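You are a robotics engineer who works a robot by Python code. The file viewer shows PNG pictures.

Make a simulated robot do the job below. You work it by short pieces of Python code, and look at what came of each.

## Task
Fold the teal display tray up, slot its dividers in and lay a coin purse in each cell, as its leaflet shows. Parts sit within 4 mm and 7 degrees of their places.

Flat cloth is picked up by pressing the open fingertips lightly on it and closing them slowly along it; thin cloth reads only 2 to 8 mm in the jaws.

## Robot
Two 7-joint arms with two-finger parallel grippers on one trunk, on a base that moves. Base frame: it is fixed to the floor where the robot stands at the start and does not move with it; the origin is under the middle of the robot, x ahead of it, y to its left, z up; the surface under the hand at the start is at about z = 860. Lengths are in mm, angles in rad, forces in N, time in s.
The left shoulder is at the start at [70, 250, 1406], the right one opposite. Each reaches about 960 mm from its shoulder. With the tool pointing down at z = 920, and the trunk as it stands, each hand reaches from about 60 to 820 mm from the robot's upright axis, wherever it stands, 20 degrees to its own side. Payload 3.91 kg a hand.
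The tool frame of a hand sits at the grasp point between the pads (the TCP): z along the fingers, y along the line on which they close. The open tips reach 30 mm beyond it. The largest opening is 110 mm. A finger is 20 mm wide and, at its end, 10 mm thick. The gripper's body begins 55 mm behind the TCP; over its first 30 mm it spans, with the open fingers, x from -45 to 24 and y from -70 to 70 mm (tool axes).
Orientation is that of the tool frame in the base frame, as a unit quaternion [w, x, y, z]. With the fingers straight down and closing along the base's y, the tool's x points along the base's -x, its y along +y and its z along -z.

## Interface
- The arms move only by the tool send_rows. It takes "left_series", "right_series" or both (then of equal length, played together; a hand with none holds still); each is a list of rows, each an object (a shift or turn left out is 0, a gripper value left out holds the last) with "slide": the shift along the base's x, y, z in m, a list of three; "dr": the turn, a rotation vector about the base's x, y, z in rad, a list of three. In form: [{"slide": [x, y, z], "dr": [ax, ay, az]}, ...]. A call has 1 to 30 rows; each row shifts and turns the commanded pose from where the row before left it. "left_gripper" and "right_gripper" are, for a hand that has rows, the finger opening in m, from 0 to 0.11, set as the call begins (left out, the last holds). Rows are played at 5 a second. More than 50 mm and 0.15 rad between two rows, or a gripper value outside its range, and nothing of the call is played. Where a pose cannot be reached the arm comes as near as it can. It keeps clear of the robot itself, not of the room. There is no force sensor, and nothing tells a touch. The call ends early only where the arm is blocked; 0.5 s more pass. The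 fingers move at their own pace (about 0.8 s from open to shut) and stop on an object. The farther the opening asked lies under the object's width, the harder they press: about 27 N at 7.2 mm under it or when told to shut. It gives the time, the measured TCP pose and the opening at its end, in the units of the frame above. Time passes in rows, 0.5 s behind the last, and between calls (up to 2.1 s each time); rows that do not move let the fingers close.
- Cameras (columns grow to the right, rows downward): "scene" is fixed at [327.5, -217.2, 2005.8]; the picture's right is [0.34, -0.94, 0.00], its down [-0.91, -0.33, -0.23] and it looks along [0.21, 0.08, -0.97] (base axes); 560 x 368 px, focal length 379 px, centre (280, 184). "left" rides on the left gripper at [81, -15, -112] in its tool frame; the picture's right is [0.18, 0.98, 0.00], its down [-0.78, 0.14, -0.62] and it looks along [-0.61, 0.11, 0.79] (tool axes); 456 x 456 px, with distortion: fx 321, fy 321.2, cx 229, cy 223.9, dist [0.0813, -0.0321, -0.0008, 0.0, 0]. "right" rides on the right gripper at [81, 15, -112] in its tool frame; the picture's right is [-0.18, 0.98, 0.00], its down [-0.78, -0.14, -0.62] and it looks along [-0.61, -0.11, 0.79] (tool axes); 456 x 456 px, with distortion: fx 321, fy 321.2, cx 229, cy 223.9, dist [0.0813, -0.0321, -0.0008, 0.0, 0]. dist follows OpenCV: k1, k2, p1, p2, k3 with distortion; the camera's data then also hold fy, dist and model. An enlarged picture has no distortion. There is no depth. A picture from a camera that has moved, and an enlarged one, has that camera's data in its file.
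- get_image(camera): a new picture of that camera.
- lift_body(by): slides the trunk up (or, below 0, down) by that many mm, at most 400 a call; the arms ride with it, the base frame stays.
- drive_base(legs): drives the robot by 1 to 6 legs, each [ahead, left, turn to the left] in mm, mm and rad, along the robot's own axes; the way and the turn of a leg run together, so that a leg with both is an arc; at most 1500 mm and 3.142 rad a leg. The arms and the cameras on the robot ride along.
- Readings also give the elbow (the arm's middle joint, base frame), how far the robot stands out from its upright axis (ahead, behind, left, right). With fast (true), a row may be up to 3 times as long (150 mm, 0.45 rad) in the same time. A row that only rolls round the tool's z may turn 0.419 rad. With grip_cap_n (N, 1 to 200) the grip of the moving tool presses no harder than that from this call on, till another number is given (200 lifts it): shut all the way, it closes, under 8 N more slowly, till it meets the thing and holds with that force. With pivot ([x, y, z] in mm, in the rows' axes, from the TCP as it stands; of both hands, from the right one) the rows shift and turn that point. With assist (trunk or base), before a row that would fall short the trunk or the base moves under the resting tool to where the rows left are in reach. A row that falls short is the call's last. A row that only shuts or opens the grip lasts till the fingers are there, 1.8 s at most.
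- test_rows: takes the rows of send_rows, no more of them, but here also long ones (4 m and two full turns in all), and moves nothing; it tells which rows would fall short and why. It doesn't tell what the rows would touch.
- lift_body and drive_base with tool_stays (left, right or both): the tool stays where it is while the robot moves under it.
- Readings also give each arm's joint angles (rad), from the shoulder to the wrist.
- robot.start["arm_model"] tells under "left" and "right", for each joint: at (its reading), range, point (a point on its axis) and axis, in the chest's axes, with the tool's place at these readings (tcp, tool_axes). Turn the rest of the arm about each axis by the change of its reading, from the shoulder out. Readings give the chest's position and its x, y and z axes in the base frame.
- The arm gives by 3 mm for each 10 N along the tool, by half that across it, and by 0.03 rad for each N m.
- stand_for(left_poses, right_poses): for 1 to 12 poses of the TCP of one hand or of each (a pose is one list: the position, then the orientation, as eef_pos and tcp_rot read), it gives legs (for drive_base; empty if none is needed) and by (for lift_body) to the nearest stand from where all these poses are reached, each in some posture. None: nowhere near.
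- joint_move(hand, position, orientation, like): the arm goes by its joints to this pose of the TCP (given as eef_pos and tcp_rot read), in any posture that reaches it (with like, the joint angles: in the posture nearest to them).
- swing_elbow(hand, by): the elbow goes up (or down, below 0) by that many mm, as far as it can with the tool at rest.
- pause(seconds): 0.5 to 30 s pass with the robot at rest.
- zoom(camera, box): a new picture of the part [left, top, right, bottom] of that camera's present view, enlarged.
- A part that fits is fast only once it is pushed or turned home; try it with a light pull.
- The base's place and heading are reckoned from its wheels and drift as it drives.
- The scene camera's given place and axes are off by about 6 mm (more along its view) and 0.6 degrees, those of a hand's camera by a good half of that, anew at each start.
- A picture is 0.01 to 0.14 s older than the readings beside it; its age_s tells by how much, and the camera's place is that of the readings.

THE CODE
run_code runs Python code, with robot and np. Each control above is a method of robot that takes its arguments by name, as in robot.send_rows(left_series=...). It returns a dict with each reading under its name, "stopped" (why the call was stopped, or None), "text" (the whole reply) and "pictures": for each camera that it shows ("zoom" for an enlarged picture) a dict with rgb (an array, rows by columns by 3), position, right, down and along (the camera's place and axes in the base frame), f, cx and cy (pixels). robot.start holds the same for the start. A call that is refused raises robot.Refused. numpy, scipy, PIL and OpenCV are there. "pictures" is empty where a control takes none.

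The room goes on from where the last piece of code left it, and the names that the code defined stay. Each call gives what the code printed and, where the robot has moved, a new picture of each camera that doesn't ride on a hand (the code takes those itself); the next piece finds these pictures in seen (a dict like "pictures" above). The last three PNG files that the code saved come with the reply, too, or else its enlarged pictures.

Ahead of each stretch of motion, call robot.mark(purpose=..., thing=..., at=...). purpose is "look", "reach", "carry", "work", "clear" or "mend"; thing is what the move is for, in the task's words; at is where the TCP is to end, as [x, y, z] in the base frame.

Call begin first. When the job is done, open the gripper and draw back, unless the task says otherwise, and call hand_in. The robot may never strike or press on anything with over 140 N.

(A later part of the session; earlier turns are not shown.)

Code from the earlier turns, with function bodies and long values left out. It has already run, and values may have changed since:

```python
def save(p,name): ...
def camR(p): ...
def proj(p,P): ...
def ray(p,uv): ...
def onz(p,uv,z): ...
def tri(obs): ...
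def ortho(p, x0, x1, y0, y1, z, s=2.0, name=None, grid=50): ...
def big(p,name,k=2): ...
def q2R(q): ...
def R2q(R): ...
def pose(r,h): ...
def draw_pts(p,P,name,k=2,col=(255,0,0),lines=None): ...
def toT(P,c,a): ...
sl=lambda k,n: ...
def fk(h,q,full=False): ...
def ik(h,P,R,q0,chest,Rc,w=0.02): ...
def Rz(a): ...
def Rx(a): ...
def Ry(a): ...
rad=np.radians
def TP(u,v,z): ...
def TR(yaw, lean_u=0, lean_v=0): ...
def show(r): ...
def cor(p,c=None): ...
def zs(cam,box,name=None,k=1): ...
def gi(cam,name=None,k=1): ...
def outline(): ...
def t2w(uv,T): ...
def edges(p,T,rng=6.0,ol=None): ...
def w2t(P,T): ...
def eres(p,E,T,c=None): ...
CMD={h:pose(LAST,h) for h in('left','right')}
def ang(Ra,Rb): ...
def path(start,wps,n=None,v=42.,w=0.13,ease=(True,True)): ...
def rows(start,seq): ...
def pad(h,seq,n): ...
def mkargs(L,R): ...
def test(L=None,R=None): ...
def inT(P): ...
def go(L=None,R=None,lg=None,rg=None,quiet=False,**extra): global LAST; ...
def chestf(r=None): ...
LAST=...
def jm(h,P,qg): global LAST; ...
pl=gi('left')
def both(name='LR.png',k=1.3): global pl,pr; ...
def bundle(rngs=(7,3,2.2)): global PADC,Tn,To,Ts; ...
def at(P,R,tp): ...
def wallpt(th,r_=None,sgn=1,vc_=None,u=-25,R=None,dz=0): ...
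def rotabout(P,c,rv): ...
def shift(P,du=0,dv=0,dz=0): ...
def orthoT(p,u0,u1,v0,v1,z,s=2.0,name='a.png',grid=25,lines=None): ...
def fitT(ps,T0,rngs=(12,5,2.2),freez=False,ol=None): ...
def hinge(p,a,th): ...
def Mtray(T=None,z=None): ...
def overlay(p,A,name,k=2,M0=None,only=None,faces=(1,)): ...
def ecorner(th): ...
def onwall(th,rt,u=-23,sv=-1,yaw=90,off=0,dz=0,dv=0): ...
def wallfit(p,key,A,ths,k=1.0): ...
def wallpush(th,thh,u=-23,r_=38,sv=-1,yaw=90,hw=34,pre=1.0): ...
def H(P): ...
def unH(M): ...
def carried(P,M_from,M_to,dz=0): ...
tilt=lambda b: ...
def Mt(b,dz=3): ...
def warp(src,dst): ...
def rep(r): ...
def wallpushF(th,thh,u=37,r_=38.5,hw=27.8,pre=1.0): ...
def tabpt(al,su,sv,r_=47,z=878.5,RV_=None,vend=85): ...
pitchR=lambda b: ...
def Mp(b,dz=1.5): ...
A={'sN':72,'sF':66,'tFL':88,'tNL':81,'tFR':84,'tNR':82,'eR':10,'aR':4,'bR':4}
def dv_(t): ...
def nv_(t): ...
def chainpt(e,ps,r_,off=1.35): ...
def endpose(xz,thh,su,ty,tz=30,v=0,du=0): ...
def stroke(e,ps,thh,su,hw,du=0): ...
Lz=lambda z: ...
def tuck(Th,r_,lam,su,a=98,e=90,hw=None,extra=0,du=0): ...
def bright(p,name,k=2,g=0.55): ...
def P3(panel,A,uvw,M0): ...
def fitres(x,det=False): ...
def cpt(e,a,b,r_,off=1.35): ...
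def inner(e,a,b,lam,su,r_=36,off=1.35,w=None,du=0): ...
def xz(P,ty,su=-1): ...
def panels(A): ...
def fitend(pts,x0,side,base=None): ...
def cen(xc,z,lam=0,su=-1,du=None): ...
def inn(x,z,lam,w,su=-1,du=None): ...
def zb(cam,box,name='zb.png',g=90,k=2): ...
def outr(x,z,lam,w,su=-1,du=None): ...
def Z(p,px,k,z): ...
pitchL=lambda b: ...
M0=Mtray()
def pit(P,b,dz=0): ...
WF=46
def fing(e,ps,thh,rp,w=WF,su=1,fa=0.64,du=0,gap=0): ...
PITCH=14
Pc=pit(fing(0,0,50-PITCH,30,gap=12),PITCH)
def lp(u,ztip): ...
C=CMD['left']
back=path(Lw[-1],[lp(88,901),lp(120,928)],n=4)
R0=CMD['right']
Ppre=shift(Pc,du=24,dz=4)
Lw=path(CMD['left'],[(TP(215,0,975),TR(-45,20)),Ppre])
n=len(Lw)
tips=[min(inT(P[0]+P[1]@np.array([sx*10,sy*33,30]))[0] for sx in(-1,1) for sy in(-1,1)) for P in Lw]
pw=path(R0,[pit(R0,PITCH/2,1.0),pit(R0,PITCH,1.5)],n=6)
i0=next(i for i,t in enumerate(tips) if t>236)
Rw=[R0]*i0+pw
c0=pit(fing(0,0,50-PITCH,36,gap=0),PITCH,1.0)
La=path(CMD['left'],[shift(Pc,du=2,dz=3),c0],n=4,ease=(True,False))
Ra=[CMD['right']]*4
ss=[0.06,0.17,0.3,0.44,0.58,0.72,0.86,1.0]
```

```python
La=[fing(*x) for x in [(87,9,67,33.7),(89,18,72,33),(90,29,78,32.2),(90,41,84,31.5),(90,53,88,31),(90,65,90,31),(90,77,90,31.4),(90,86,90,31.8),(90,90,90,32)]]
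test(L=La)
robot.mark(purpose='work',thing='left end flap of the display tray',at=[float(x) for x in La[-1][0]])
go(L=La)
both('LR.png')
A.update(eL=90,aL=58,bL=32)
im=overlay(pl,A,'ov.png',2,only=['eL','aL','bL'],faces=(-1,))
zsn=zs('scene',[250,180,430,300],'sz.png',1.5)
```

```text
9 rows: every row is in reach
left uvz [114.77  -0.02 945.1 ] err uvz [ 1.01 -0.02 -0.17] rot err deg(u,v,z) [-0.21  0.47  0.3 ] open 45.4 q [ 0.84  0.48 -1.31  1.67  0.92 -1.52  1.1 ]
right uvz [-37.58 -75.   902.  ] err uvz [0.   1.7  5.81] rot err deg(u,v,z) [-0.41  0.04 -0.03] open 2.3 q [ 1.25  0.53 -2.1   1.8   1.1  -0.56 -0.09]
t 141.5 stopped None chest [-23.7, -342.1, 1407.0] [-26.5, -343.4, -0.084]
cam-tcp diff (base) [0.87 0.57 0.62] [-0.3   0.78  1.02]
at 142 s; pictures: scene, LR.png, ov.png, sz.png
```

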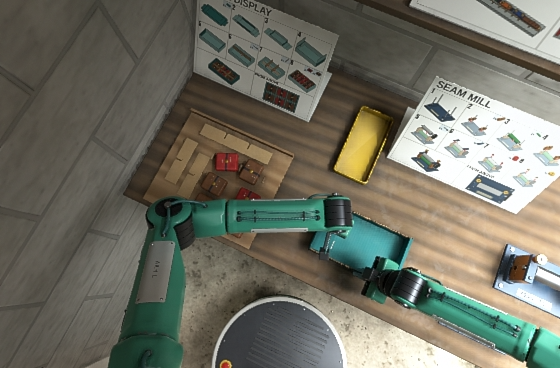

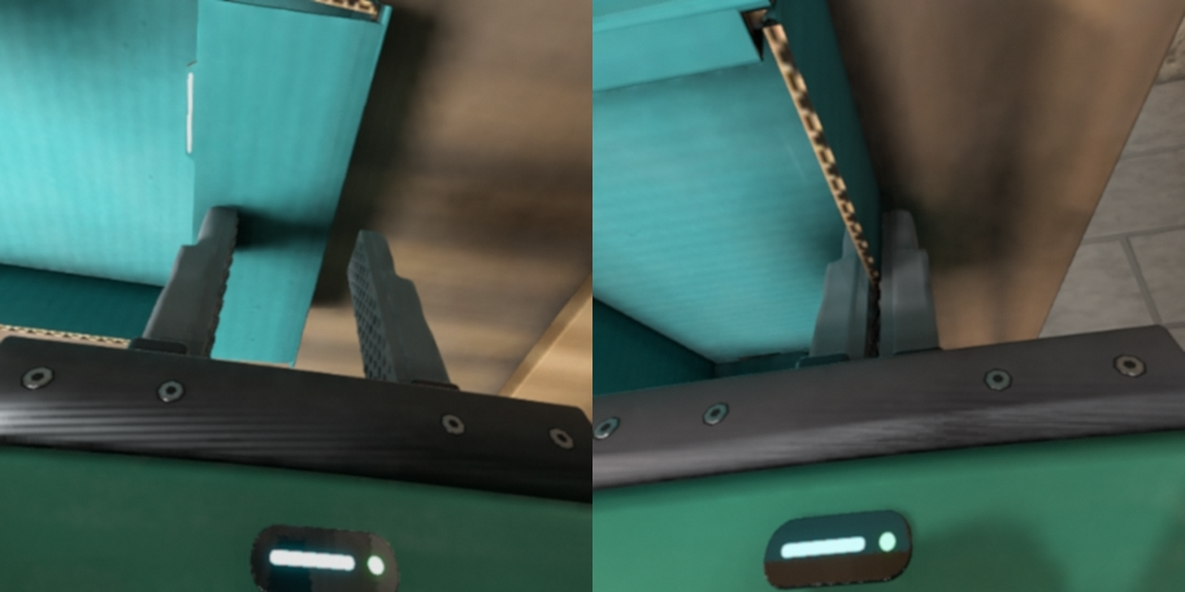

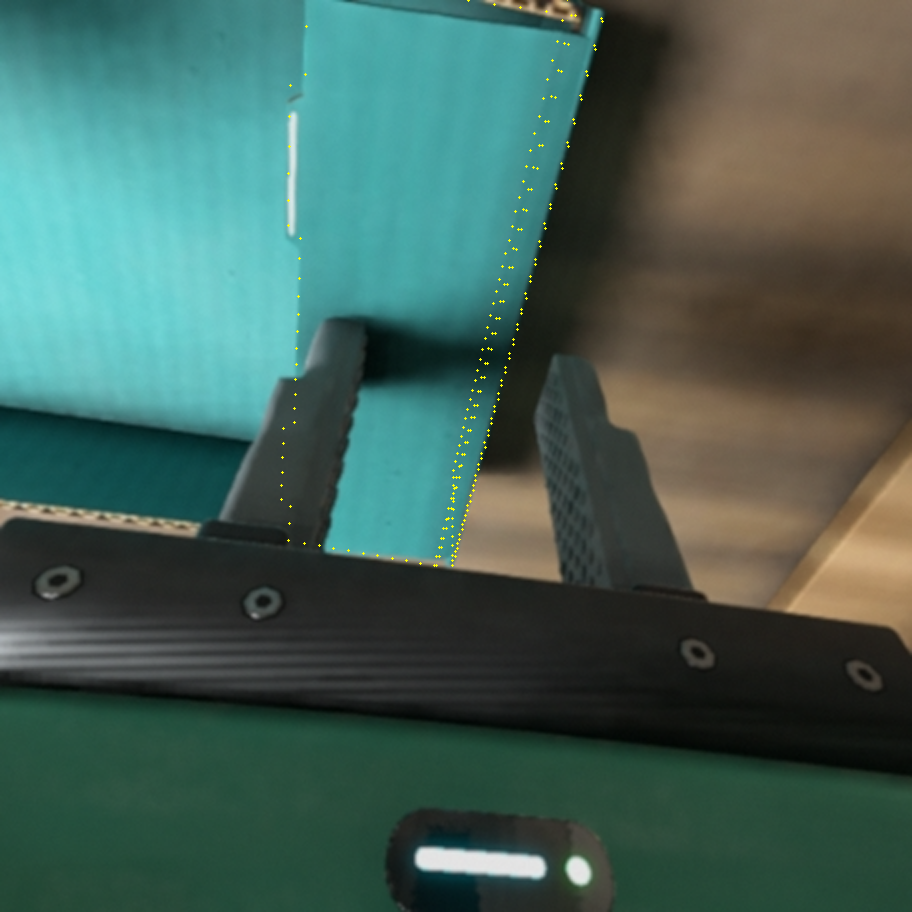

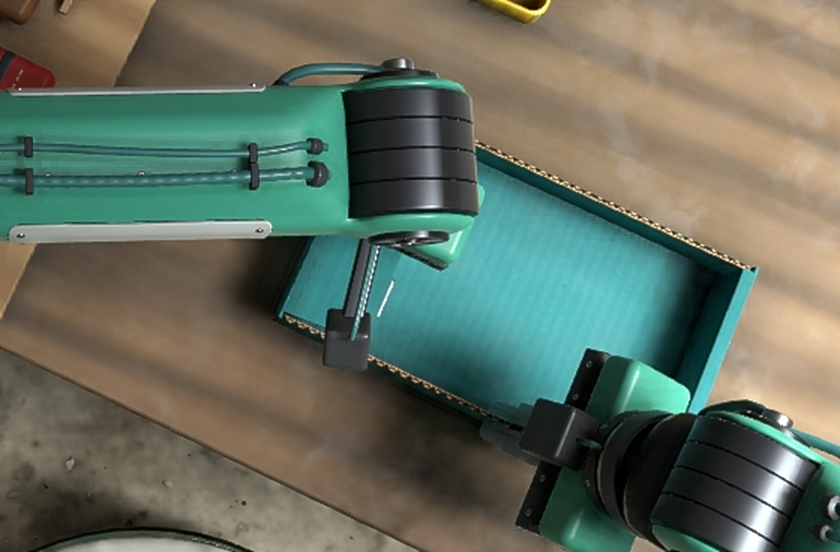

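```python
def innL(x,z,lam,w): return endpose((x,z),90-lam,1,-w/2,30,du=0)
wps=[innL(33,45,0,37),innL(33.8,36,-1.5,37),innL(32.8,26.5,-4.5,37),innL(29.5,17.5,-8,37),innL(25.3,10.8,-11,37)]
for P in wps: print(xz(P,18.5,1),xz(P,-18.5,1))
La=path(CMD['left'],wps,n=8)
print([ (j['range']) for j in robot.start['arm_model']['left']['joints']] if 'joints' in robot.start['arm_model']['left'] else robot.start['arm_model']['left'].keys())
r=test(L=La)
```

```text
[-4. 45.] [33. 45.]
[-3.19 36.97] [33.8 36. ]
[-4.09 29.4 ] [32.8 26.5]
[-7.14 22.65] [29.5 17.5]
[-11.02  17.86] [25.3 10.8]
dict_keys(['at', 'range', 'point', 'axis', 'slides', 'tcp', 'tool_axes'])
8 rows: every row is in reach
at 142 s; pictures: scene
```

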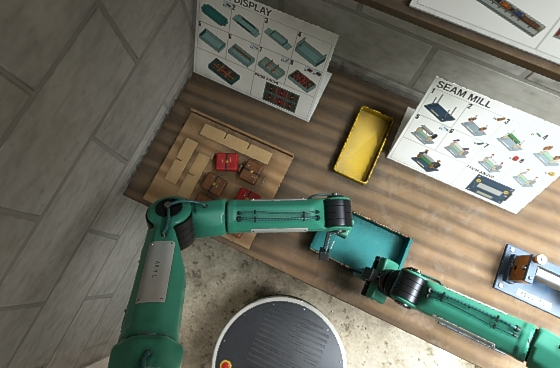

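```python
robot.mark(purpose='work',thing='left end flap of the display tray',at=[float(x) for x in La[-1][0]])
go(L=La,lg=37)
both('LR.png')
zl=zb('left',[110,0,350,240],'zl.png',g=200)
```

```text
left uvz [113.31  -1.47 905.2 ] err uvz [-1.82 -1.47 -0.18] rot err deg(u,v,z) [-0.03 -0.19  0.16] open 37.5 q [ 0.84  0.39 -1.4   1.54  0.82 -1.6   1.13]
right uvz [-37.59 -75.1  902.  ] err uvz [-0.01  1.6   5.81] rot err deg(u,v,z) [-0.45 -0.03 -0.21] open 2.3 q [ 1.25  0.53 -2.1   1.8   1.09 -0.56 -0.08]
t 143.5 stopped None chest [-23.7, -342.8, 1406.8] [-26.5, -343.4, -0.084]
cam-tcp diff (base) [1.84 0.31 0.44] [0.11 0.6  0.68]
at 143 s; pictures: scene, LR.png, zl.png
```

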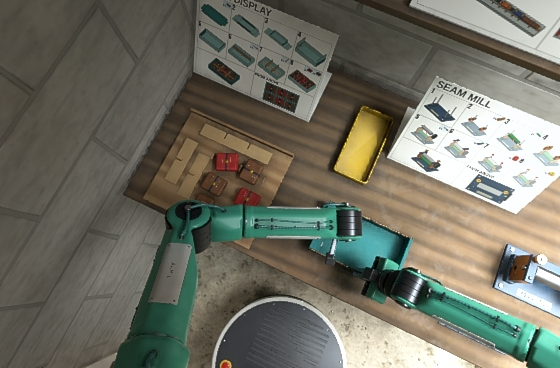

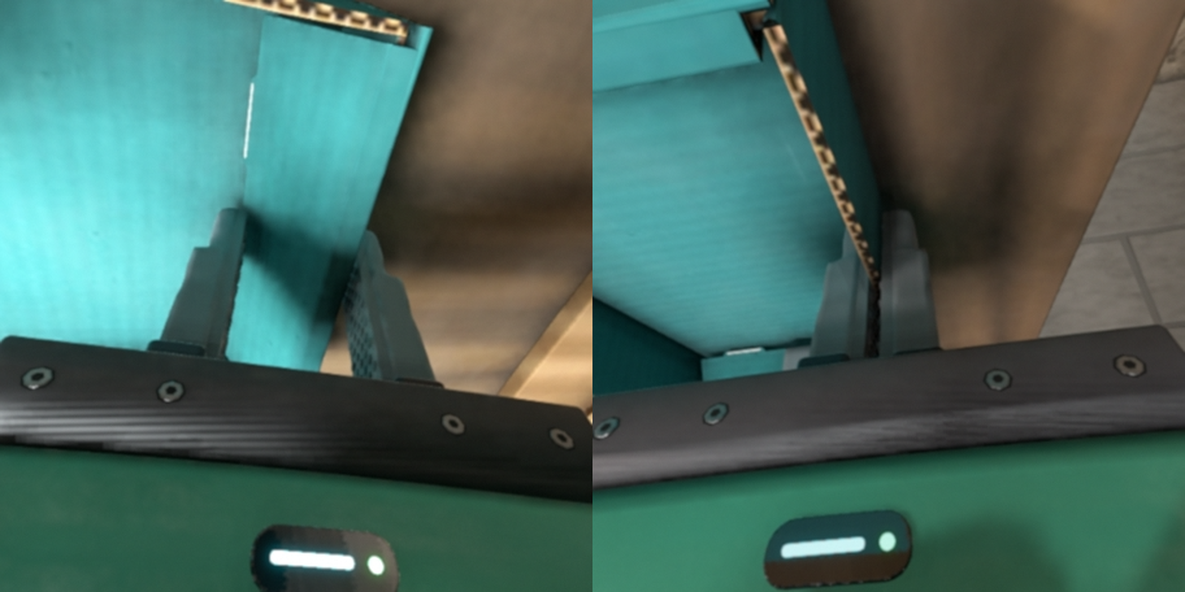

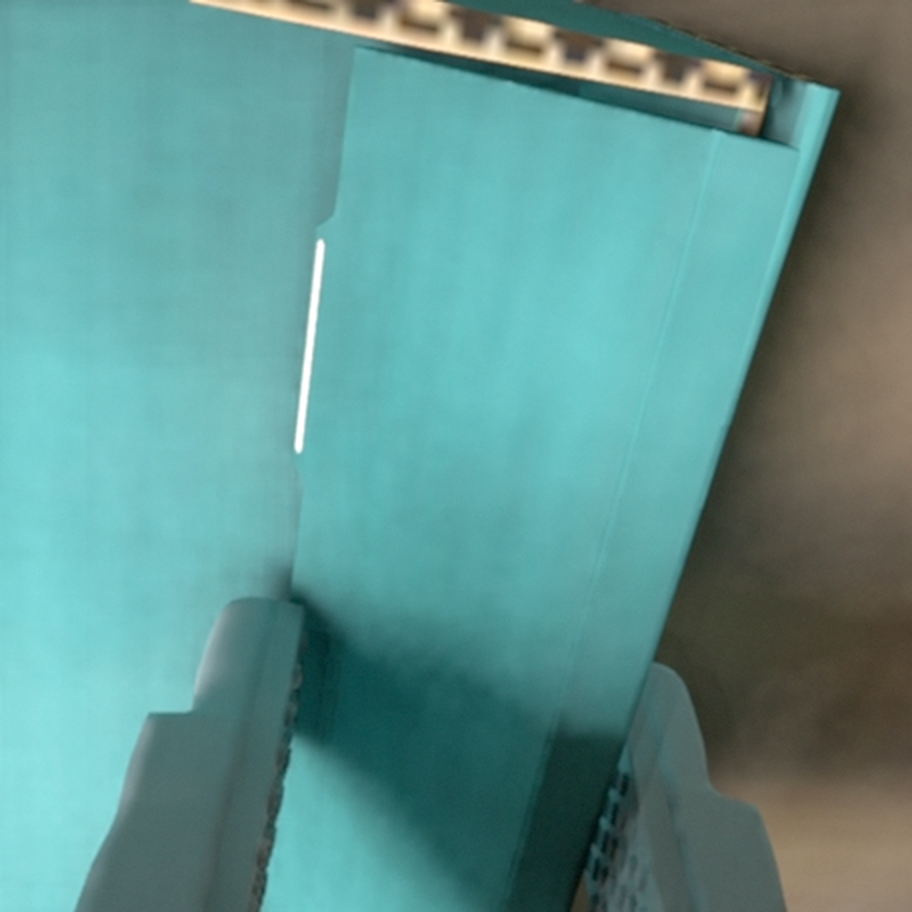

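```python
C=CMD['left']; P=shift(C,du=7.3,dz=1.0)
robot.mark(purpose='work',thing='left end flap of the display tray',at=[float(x) for x in P[0]])
go(L=[shift(C,du=4.5,dz=0.7),shift(C,du=6.6,dz=0.9),P,P],lg=0)
both('LR.png')
zl=zb('left',[150,0,350,200],'zl.png',g=200)
Pm=pose(LAST,'left'); w=LAST['left_opening']; print(xz(Pm,w/2,1),xz(Pm,-w/2,1))
```

```text
left uvz [121.64   0.28 908.8 ] err uvz [-0.8   0.28  2.42] rot err deg(u,v,z) [ 0.06 -1.01 -0.06] open 13.3 q [ 0.84  0.41 -1.39  1.55  0.83 -1.59  1.11]
right uvz [-37.69 -75.09 902.  ] err uvz [-0.11  1.61  5.81] rot err deg(u,v,z) [-0.37  0.04 -0.19] open 2.3 q [ 1.25  0.54 -2.1   1.8   1.1  -0.56 -0.09]
t 144.3 stopped None chest [-24.2, -342.5, 1406.9] [-26.5, -343.4, -0.084]
cam-tcp diff (base) [-0.99 -0.01 -1.19] [-0.31  1.11  0.21]
[-5.39 18.81] [ 7.71 16.5 ]
at 144 s; pictures: scene, LR.png, zl.png
```

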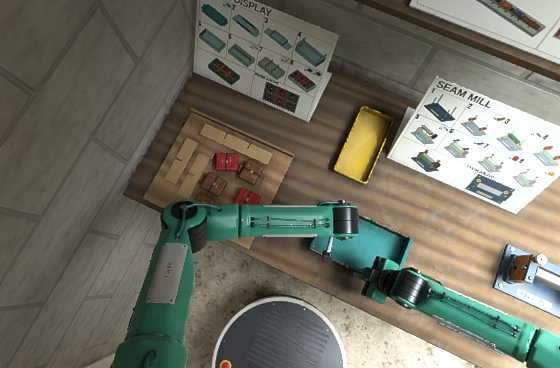

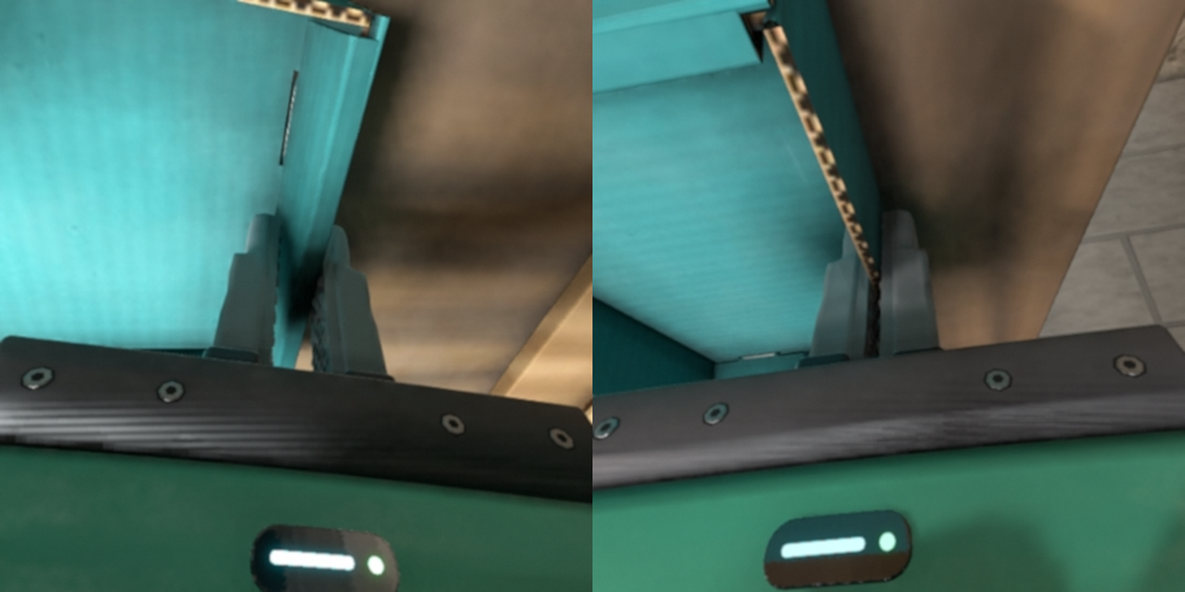

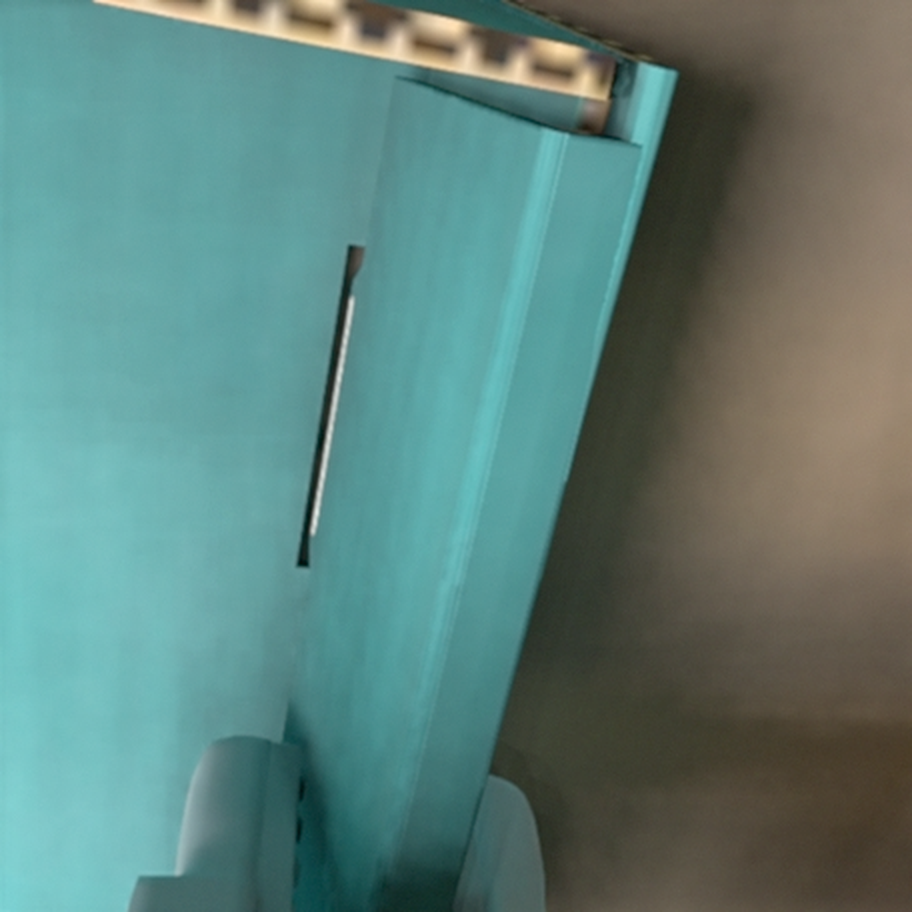

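```python
C=CMD['left']
P=(C[0]+C[1]@np.array([0,0,7.5]),C[1])
robot.mark(purpose='work',thing='left end flap of the display tray',at=[float(x) for x in P[0]])
go(L=path(C,[P],n=4),lg=0,grip_cap_n=11)
both('LR.png')
zl=zb('left',[150,0,350,200],'zl.png',g=200)
Pm=pose(LAST,'left'); w=LAST['left_opening']; print(xz(Pm,w/2,1),xz(Pm,-w/2,1))
zr=zs('right',[80,250,160,300],'zr.png',2)
```

```text
left uvz [121.95   0.35 907.  ] err uvz [-1.92  0.35  7.98] rot err deg(u,v,z) [-0.03 -0.42  0.04] open 14.4 q [ 0.84  0.41 -1.39  1.54  0.83 -1.59  1.11]
right uvz [-37.69 -75.09 902.  ] err uvz [-0.11  1.61  5.81] rot err deg(u,v,z) [-0.37  0.04 -0.19] open 2.3 q [ 1.25  0.53 -2.1   1.79  1.1  -0.56 -0.09]
t 145.6 stopped None chest [-25.2, -343.1, 1406.8] [-26.6, -343.4, -0.084]
cam-tcp diff (base) [-1.05 -0.18 -2.3 ] [-0.41  1.11  0.21]
[-6.53 17.23] [ 7.62 14.59]
at 146 s; pictures: scene, LR.png, zl.png, zr.png
```

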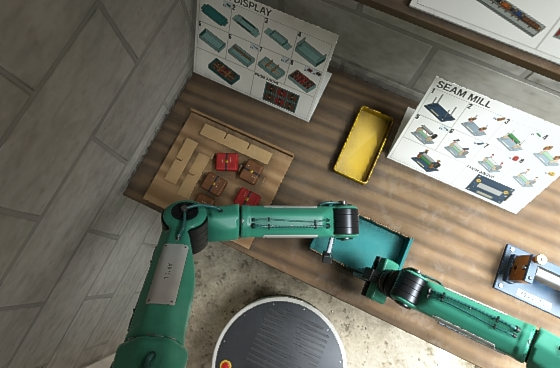

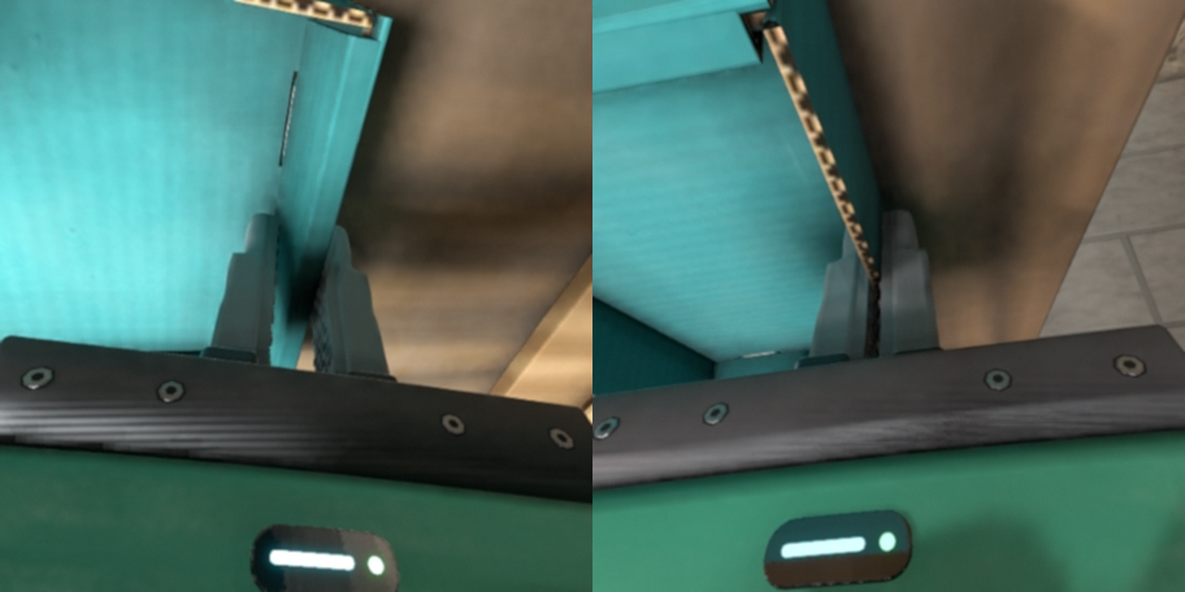

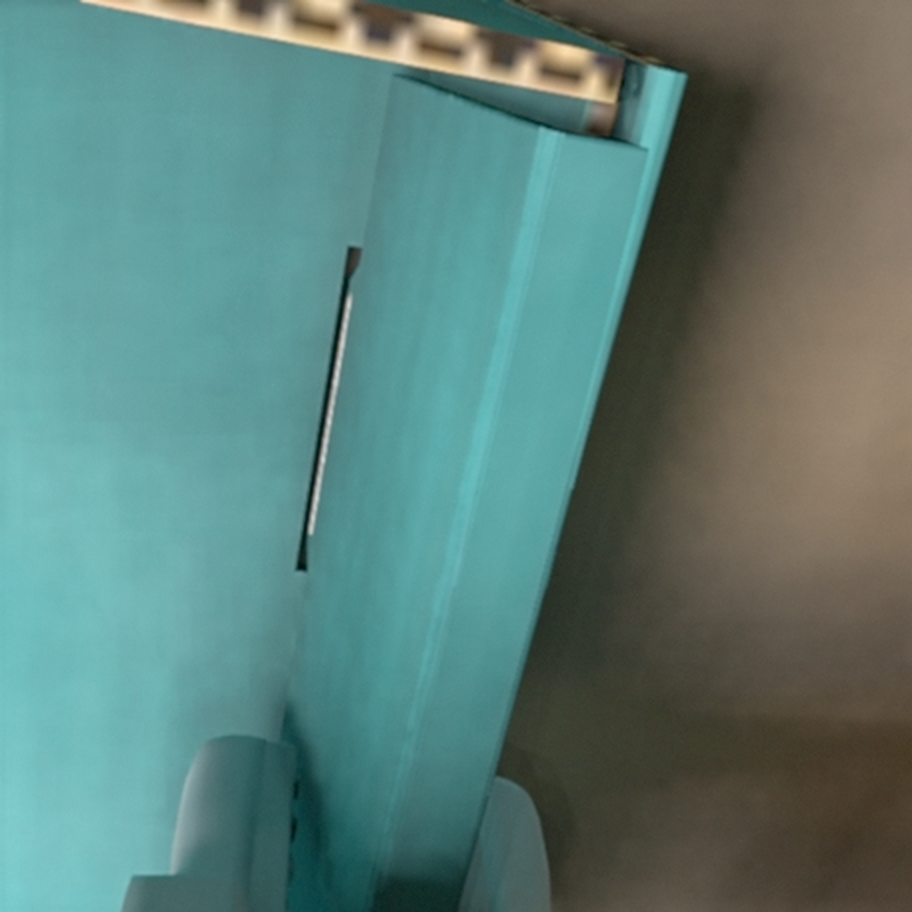

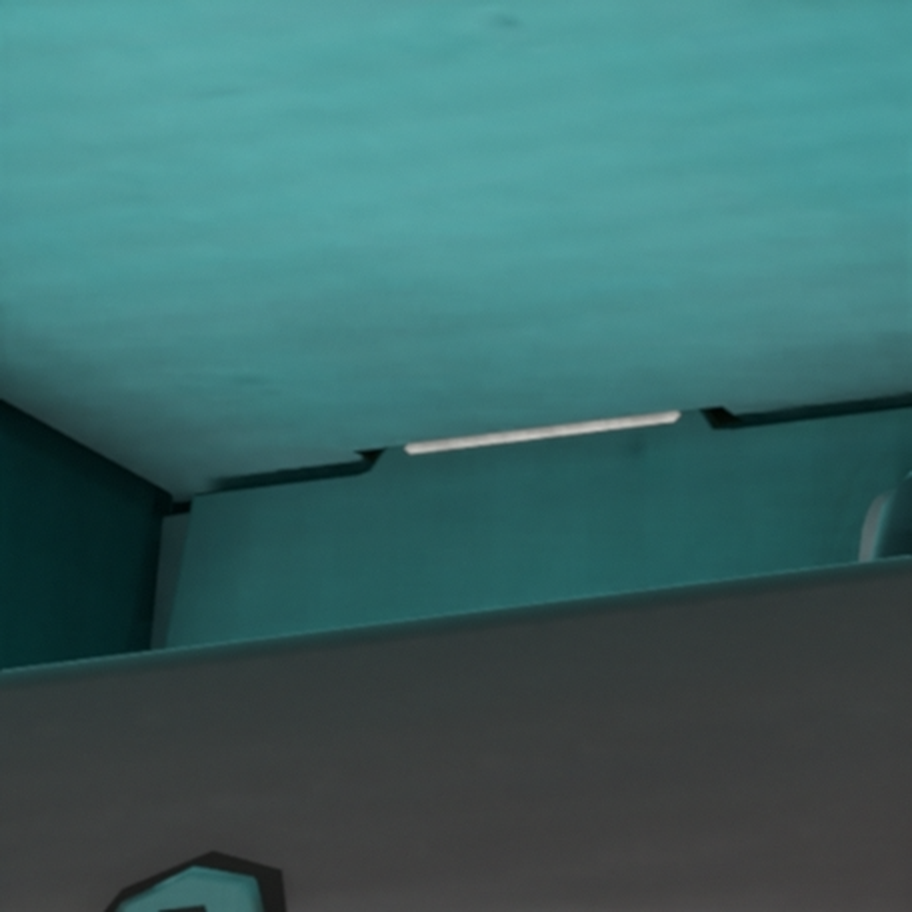

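```python
C=CMD['left']
P=(C[0]+C[1]@np.array([0,0,4.5]),C[1])
go(L=path(C,[P],n=3),lg=0,grip_cap_n=9)
Pm=pose(LAST,'left'); w=LAST['left_opening']; print(xz(Pm,w/2,1),xz(Pm,-w/2,1))
zl=zb('left',[150,0,350,200],'zl.png',g=200,k=1.5)
zr=zs('right',[80,250,160,300],'zr.png',1.5)
```

```text
left uvz [121.13   1.24 901.5 ] err uvz [-3.59  1.24  6.9 ] rot err deg(u,v,z) [-0.16 -0.77  0.04] open 14.7 q [ 0.83  0.41 -1.39  1.54  0.82 -1.58  1.11]
right uvz [-37.69 -75.09 902.  ] err uvz [-0.11  1.61  5.81] rot err deg(u,v,z) [-0.37  0.04 -0.19] open 2.3 q [ 1.25  0.53 -2.1   1.8   1.1  -0.56 -0.09]
t 146.7 stopped None chest [-24.9, -343.7, 1407.0] [-26.5, -343.4, -0.084]
cam-tcp diff (base) [ 0.63  1.44 -0.92] [-0.41  1.11  0.11]
[-5.7  11.68] [8.77 9.07]
at 147 s; pictures: scene, zl.png, zr.png
```

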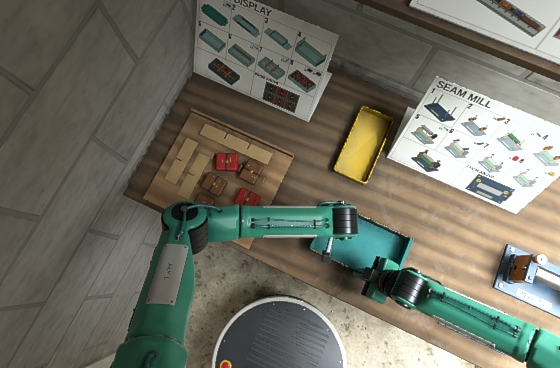

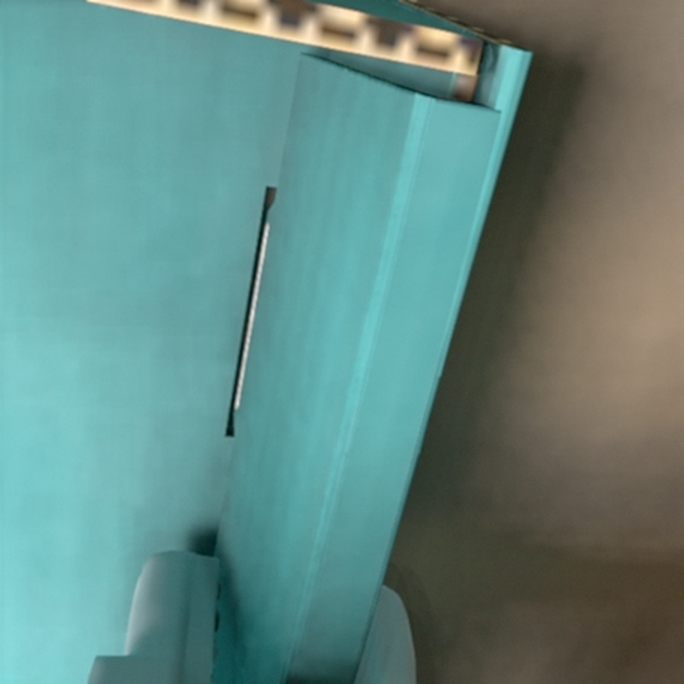

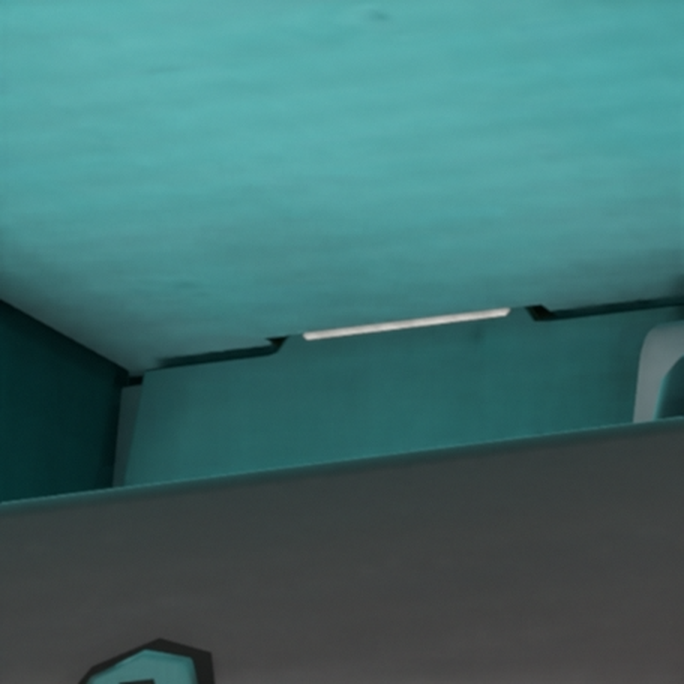

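```python
def oL(x,z,lam): return outr(x,z,lam,27,su=1,du=-1)
print(xz(CMD['left'],13.5,1))
wps=[oL(-11.5,22,-11),oL(-7.5,44,-13),oL(-3,55,-15),oL(5,57.5,-15),oL(9.8,53.5,-15)]
Lw=path(CMD['left'],wps,v=24)
Lw+=path(Lw[-1],[oL(9.3,41,-15)],n=3)
test(L=Lw)
robot.mark(purpose='work',thing='left end flap of the display tray',at=[float(x) for x in Lw[-1][0]])
go(L=Lw,lg=27,grip_cap_n=200)
Pm=pose(LAST,'left'); print(xz(Pm,13.5,1))
zl=zb('left',[130,20,370,260],'zl.png',g=200,k=1.5)
zr=zs('right',[80,250,160,300],'zr.png',1.5)
```

```text
[-15.7    6.13]
8 rows: every row is in reach
left uvz [ 94.16   0.92 933.8 ] err uvz [-2.74  0.92  5.72] rot err deg(u,v,z) [-0.02  0.53  0.13] open 27.8 q [ 0.89  0.33 -1.42  1.54  0.83 -1.72  1.18]
right uvz [-37.59 -75.1  902.  ] err uvz [-0.01  1.6   5.81] rot err deg(u,v,z) [-0.37  0.04 -0.19] open 2.3 q [ 1.25  0.53 -2.1   1.8   1.1  -0.56 -0.09]
t 148.7 stopped None chest [-24.9, -343.6, 1405.8] [-26.5, -343.4, -0.084]
cam-tcp diff (base) [-0.2   0.95  0.34] [-0.31  1.01  0.11]
[12.8  46.91]
at 149 s; pictures: scene, zl.png, zr.png
```

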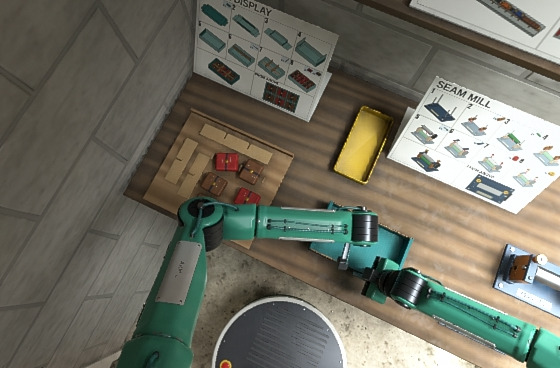

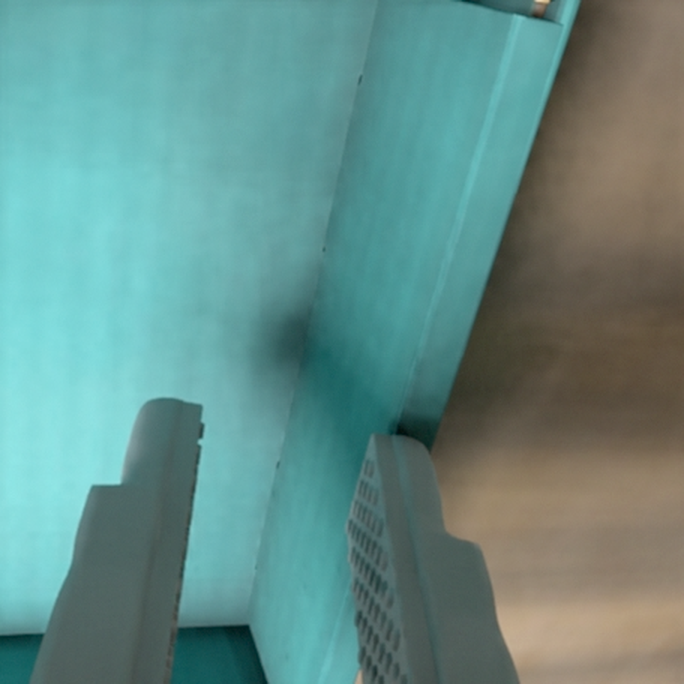

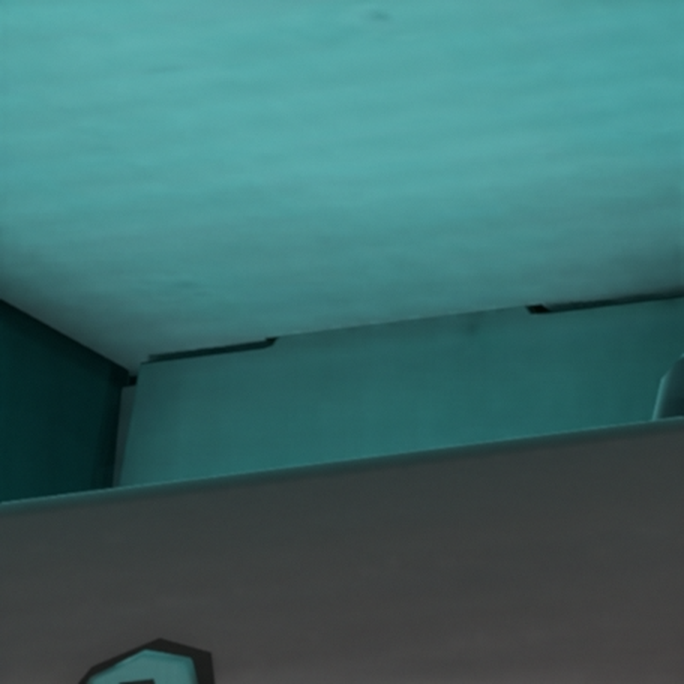

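```python
zd1=zs('scene',[190,112,283,173],'zd1.png',2)
zd2=zs('scene',[140,130,233,205],'zd2.png',2)
zlf=zs('scene',[190,0,345,125],'zlf.png',2)
```

```text
at 149 s; pictures: zd1.png, zd2.png, zlf.png
```

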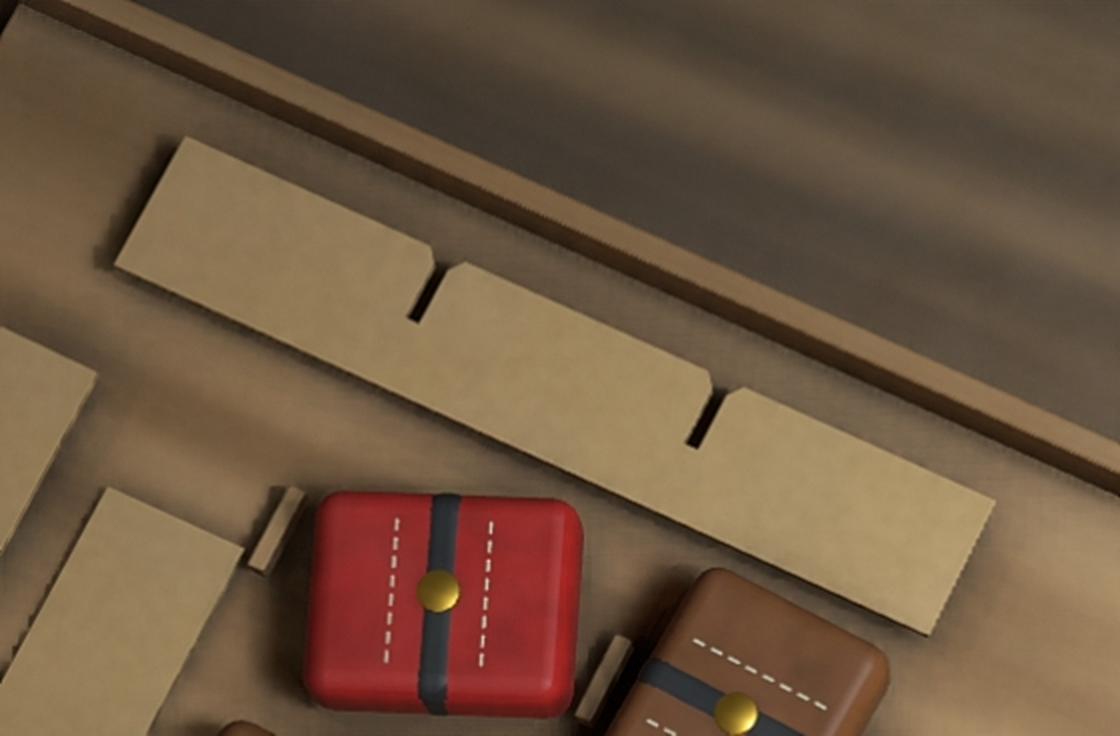

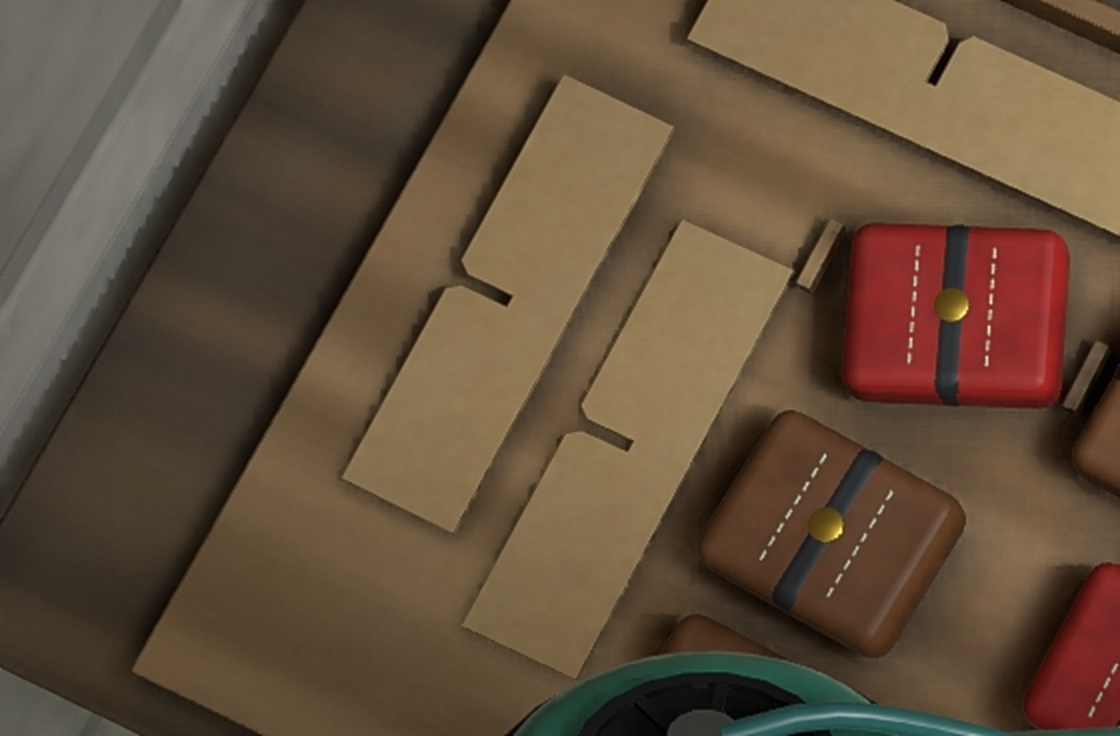

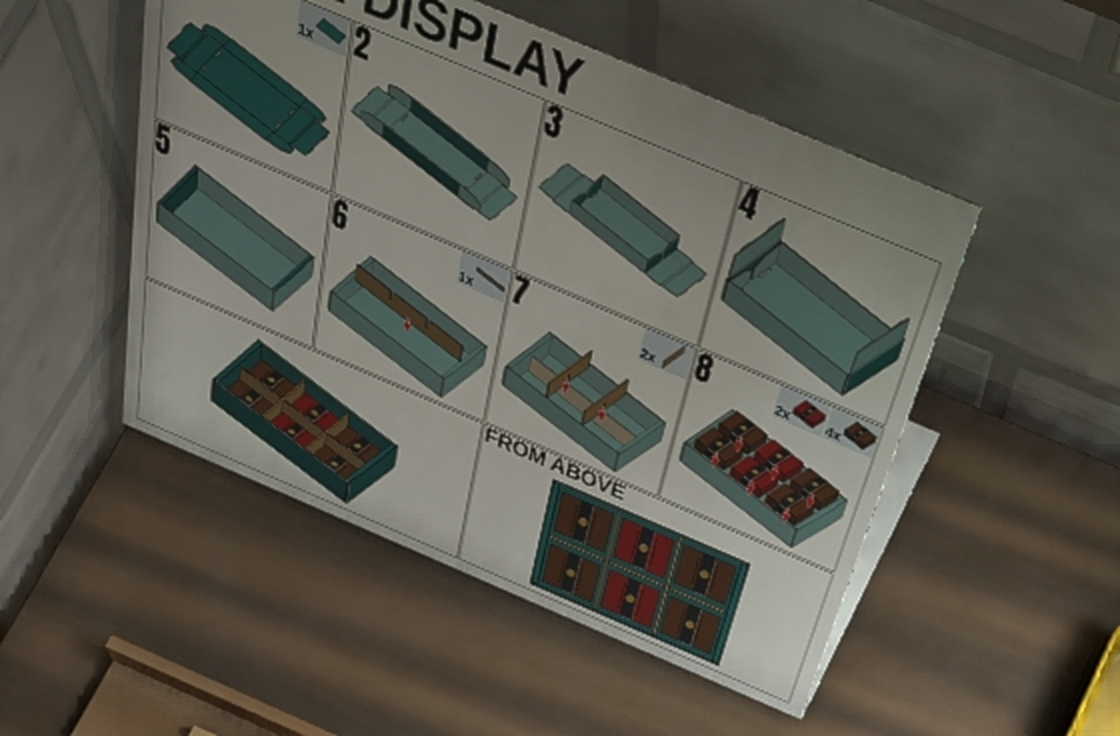

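```python
def W(p,px,k,z): return onz(cor(p),np.array(px,float)/k,z)
np.set_printoptions(precision=1,suppress=True)
LDpx=dict(farL=(186,136),farR=(995,501),nearR=(929,636),nearL=(114,263),s1=(414,320),s2=(692,447))
for z in (875,882):
    P={k:W(zd1,v,2,z) for k,v in LDpx.items()}
    print(z,P); print(np.linalg.norm(P['farL']-P['farR']),np.linalg.norm(P['nearL']-P['nearR']),np.linalg.norm(P['farL']-P['nearL']),np.linalg.norm(P['farR']-P['nearR']),np.linalg.norm(P['s1']-P['s2']))
print('fence foot',W(zd1,(20,15),2,872),W(zd1,(560,260),2,872),W(zd1,(1110,487),2,872))
S1px=[(565,74),(673,127),(455,532),(343,477)]; S2px=[(684,220),(792,269),(577,678),(463,626)]
for S in (S1px,S2px):
    P=[W(zd2,v,2,875) for v in S]; print(P,[round(np.linalg.norm(P[i]-P[(i+1)%4]),1) for i in range(4)])
print('leaflet foot',W(zlf,(125,426),2,860),W(zlf,(803,717),2,860))
print('wall foot',W(zd2,(0,520),2,860),W(zd2,(303,0),2,860))
print('board',W(zd2,(134,668),2,872),W(zd2,(510,0),2,872))
```

```text
875 {'farL': array([697.9, 162.2, 875. ]), 'farR': array([674.4, -73.9, 875. ]), 'nearR': array([634.4, -70.3, 875. ]), 'nearL': array([658.5, 166.5, 875. ]), 's1': array([670.1,  86.4, 875. ]), 's2': array([661.8,   5.4, 875. ])}
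237.26303950734552 237.9885025068585 39.67963908620363 40.19015795906611 81.43876467588896
882 {'farL': array([695.6, 159.8, 882. ]), 'farR': array([672.3, -74.8, 882. ]), 'nearR': array([632.5, -71.2, 882. ]), 'nearL': array([656.4, 164.1, 882. ]), 's1': array([668.1,  84.5, 882. ]), 's2': array([659.8,   4. , 882. ])}
235.7938233509233 236.51479402848847 39.43392881060614 39.94128637112209 80.93446721316856
fence foot [716. 218. 872.] [699.5  57.1 872. ] [ 689.  -100.4  872. ]
[array([633.6, 198.8, 875. ]), array([628.6, 159.2, 875. ]), array([482.2, 172.1, 875. ]), array([486.8, 212.2, 875. ])] [np.float64(39.9), np.float64(147.0), np.float64(40.3), np.float64(147.5)]
[array([600.8, 143.9, 875. ]), array([597.2, 105.3, 875. ]), array([452.1, 118.2, 875. ]), array([455.4, 157.9, 875. ])] [np.float64(38.7), np.float64(145.7), np.float64(39.8), np.float64(146.1)]
leaflet foot [858.1 273.3 860. ] [ 819.6 -145.5  860. ]
wall foot [439.5 314.5 860. ] [632.5 295.1 860. ]
board [409.2 249.8 872. ] [651.9 226.6 872. ]
at 149 s; pictures: none, as the robot has not moved
```

```python
def frame(c,yaw_deg):
    M=np.eye(4); M[:3,:3]=Rz(rad(yaw_deg)); M[:3,3]=c; return M
P={k:W(zd1,v,2,880) for k,v in LDpx.items()}
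cL=np.mean([P[k] for k in('farL','farR','nearL','nearR')],0); d_=(P['farL']-P['farR'])+(P['nearL']-P['nearR'])
yawL=np.degrees(np.arctan2(d_[1],d_[0]))-90; print(cL,yawL)
MD=frame([cL[0],cL[1],878.7],yawL)
RLg=np.array([[0,-1,0],[-1,0,0],[0,0,-1.]])      # columns: tool x=-ey, y=-ex, z=-ez
RRg=np.array([[0,0,-1],[-1,0,0],[0,1,0.]])       # columns: tool x=-ey, y=+ez, z=-ex
print(np.linalg.det(RLg),np.linalg.det(RRg))
def inM(M,p,R): return (M[:3,:3]@np.asarray(p,float)+M[:3,3],M[:3,:3]@R)
LG=72
hov=inM(MD,[0,LG,30+32],RLg)
C=CMD['left']
Lw=path(C,[shift(C,dz=22),(TP(190,20,990),TR(12,-4)),(TP(400,95,985),TR(62,0)),(hov[0]+[-8,-14,18],hov[1]),hov],v=46,w=0.14)
print(len(Lw),hov[0]); test(L=Lw)
```

```text
[664.8  45.  880. ] -5.738565967869434
1.0 1.0
17 [672.  116.6 940.7]
17 rows: every row is in reach
at 149 s; pictures: scene
```

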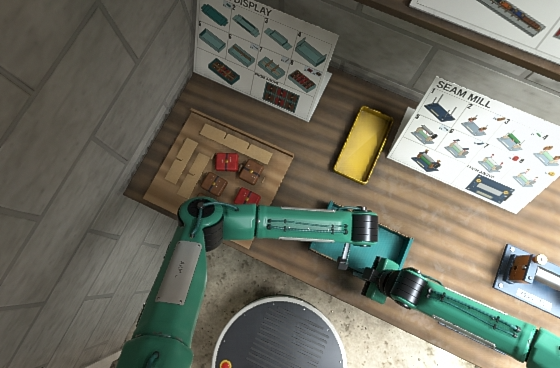

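```python
Rr=[CMD['right']]*3+[shift(CMD['right'],dz=3),shift(CMD['right'],dz=6)]
robot.mark(purpose='reach',thing='long divider',at=[float(x) for x in hov[0]])
go(L=Lw,R=Rr,lg=46)
pl=gi('left','L.png',2); pA=pl
zsn=zs('scene',[290,190,430,300],'sz.png',1.5)
```

```text
left uvz [539.7 125.9 941.9] err uvz [1.3 0.7 1.2] rot err deg(u,v,z) [ 0.  0. -0.] open 45.8 q [ 0.8  0.8 -0.9  1.   1.1 -1.4  1.6]
right uvz [-36.6 -76.3 902.3] err uvz [1.  0.4 0.1] rot err deg(u,v,z) [-0.2  0.2 -0.1] open 2.3 q [ 1.2  0.5 -2.1  1.8  1.1 -0.6 -0.1]
t 153.3 stopped None chest [-21.8, -342.1, 1405.7] [-26.5, -343.4, -0.084]
cam-tcp diff (base) [ 0.1 -0.6 -1.6] [ 1.   1.  -0.3]
at 153 s; pictures: scene, L.png, sz.png
```

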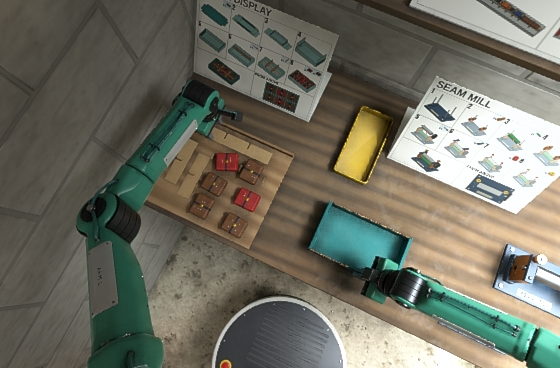

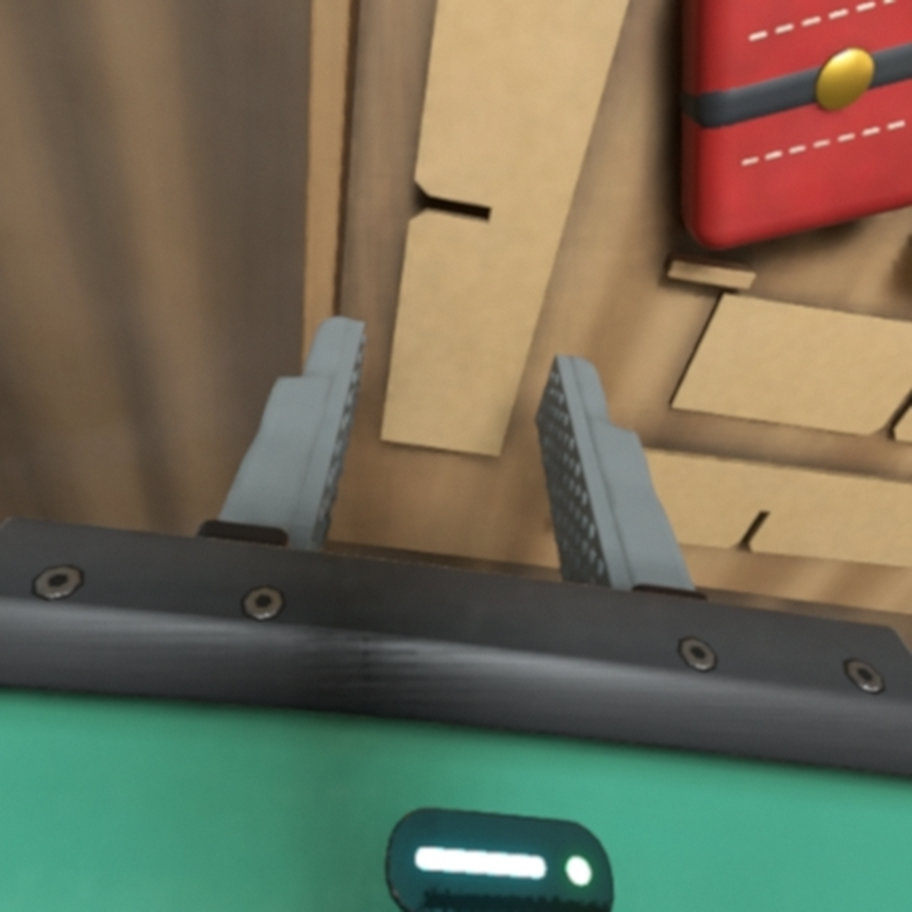

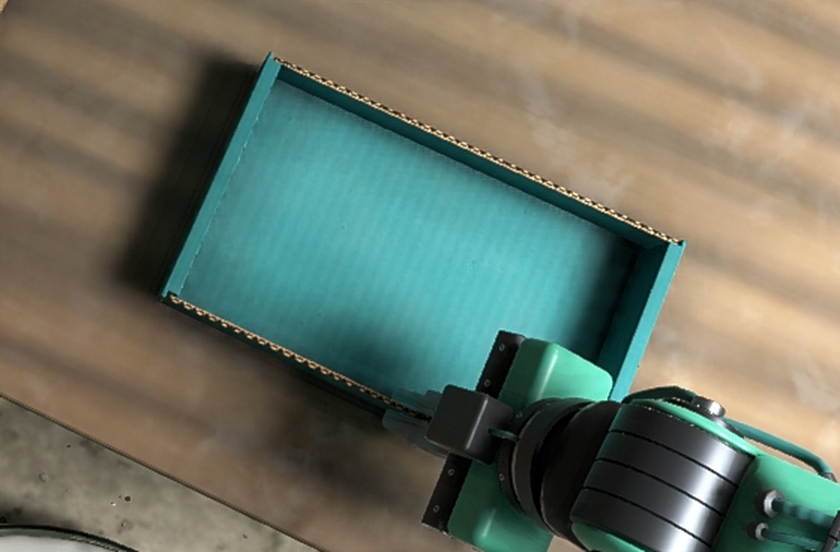

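```python
z1=zs('left',[140,80,290,230],'z1.png',2)
z2=zs('left',[305,0,455,150],'z2.png',2)
z3=zs('left',[305,130,455,280],'z3.png',2)
```

```text
at 153 s; pictures: z1.png, z2.png, z3.png
```

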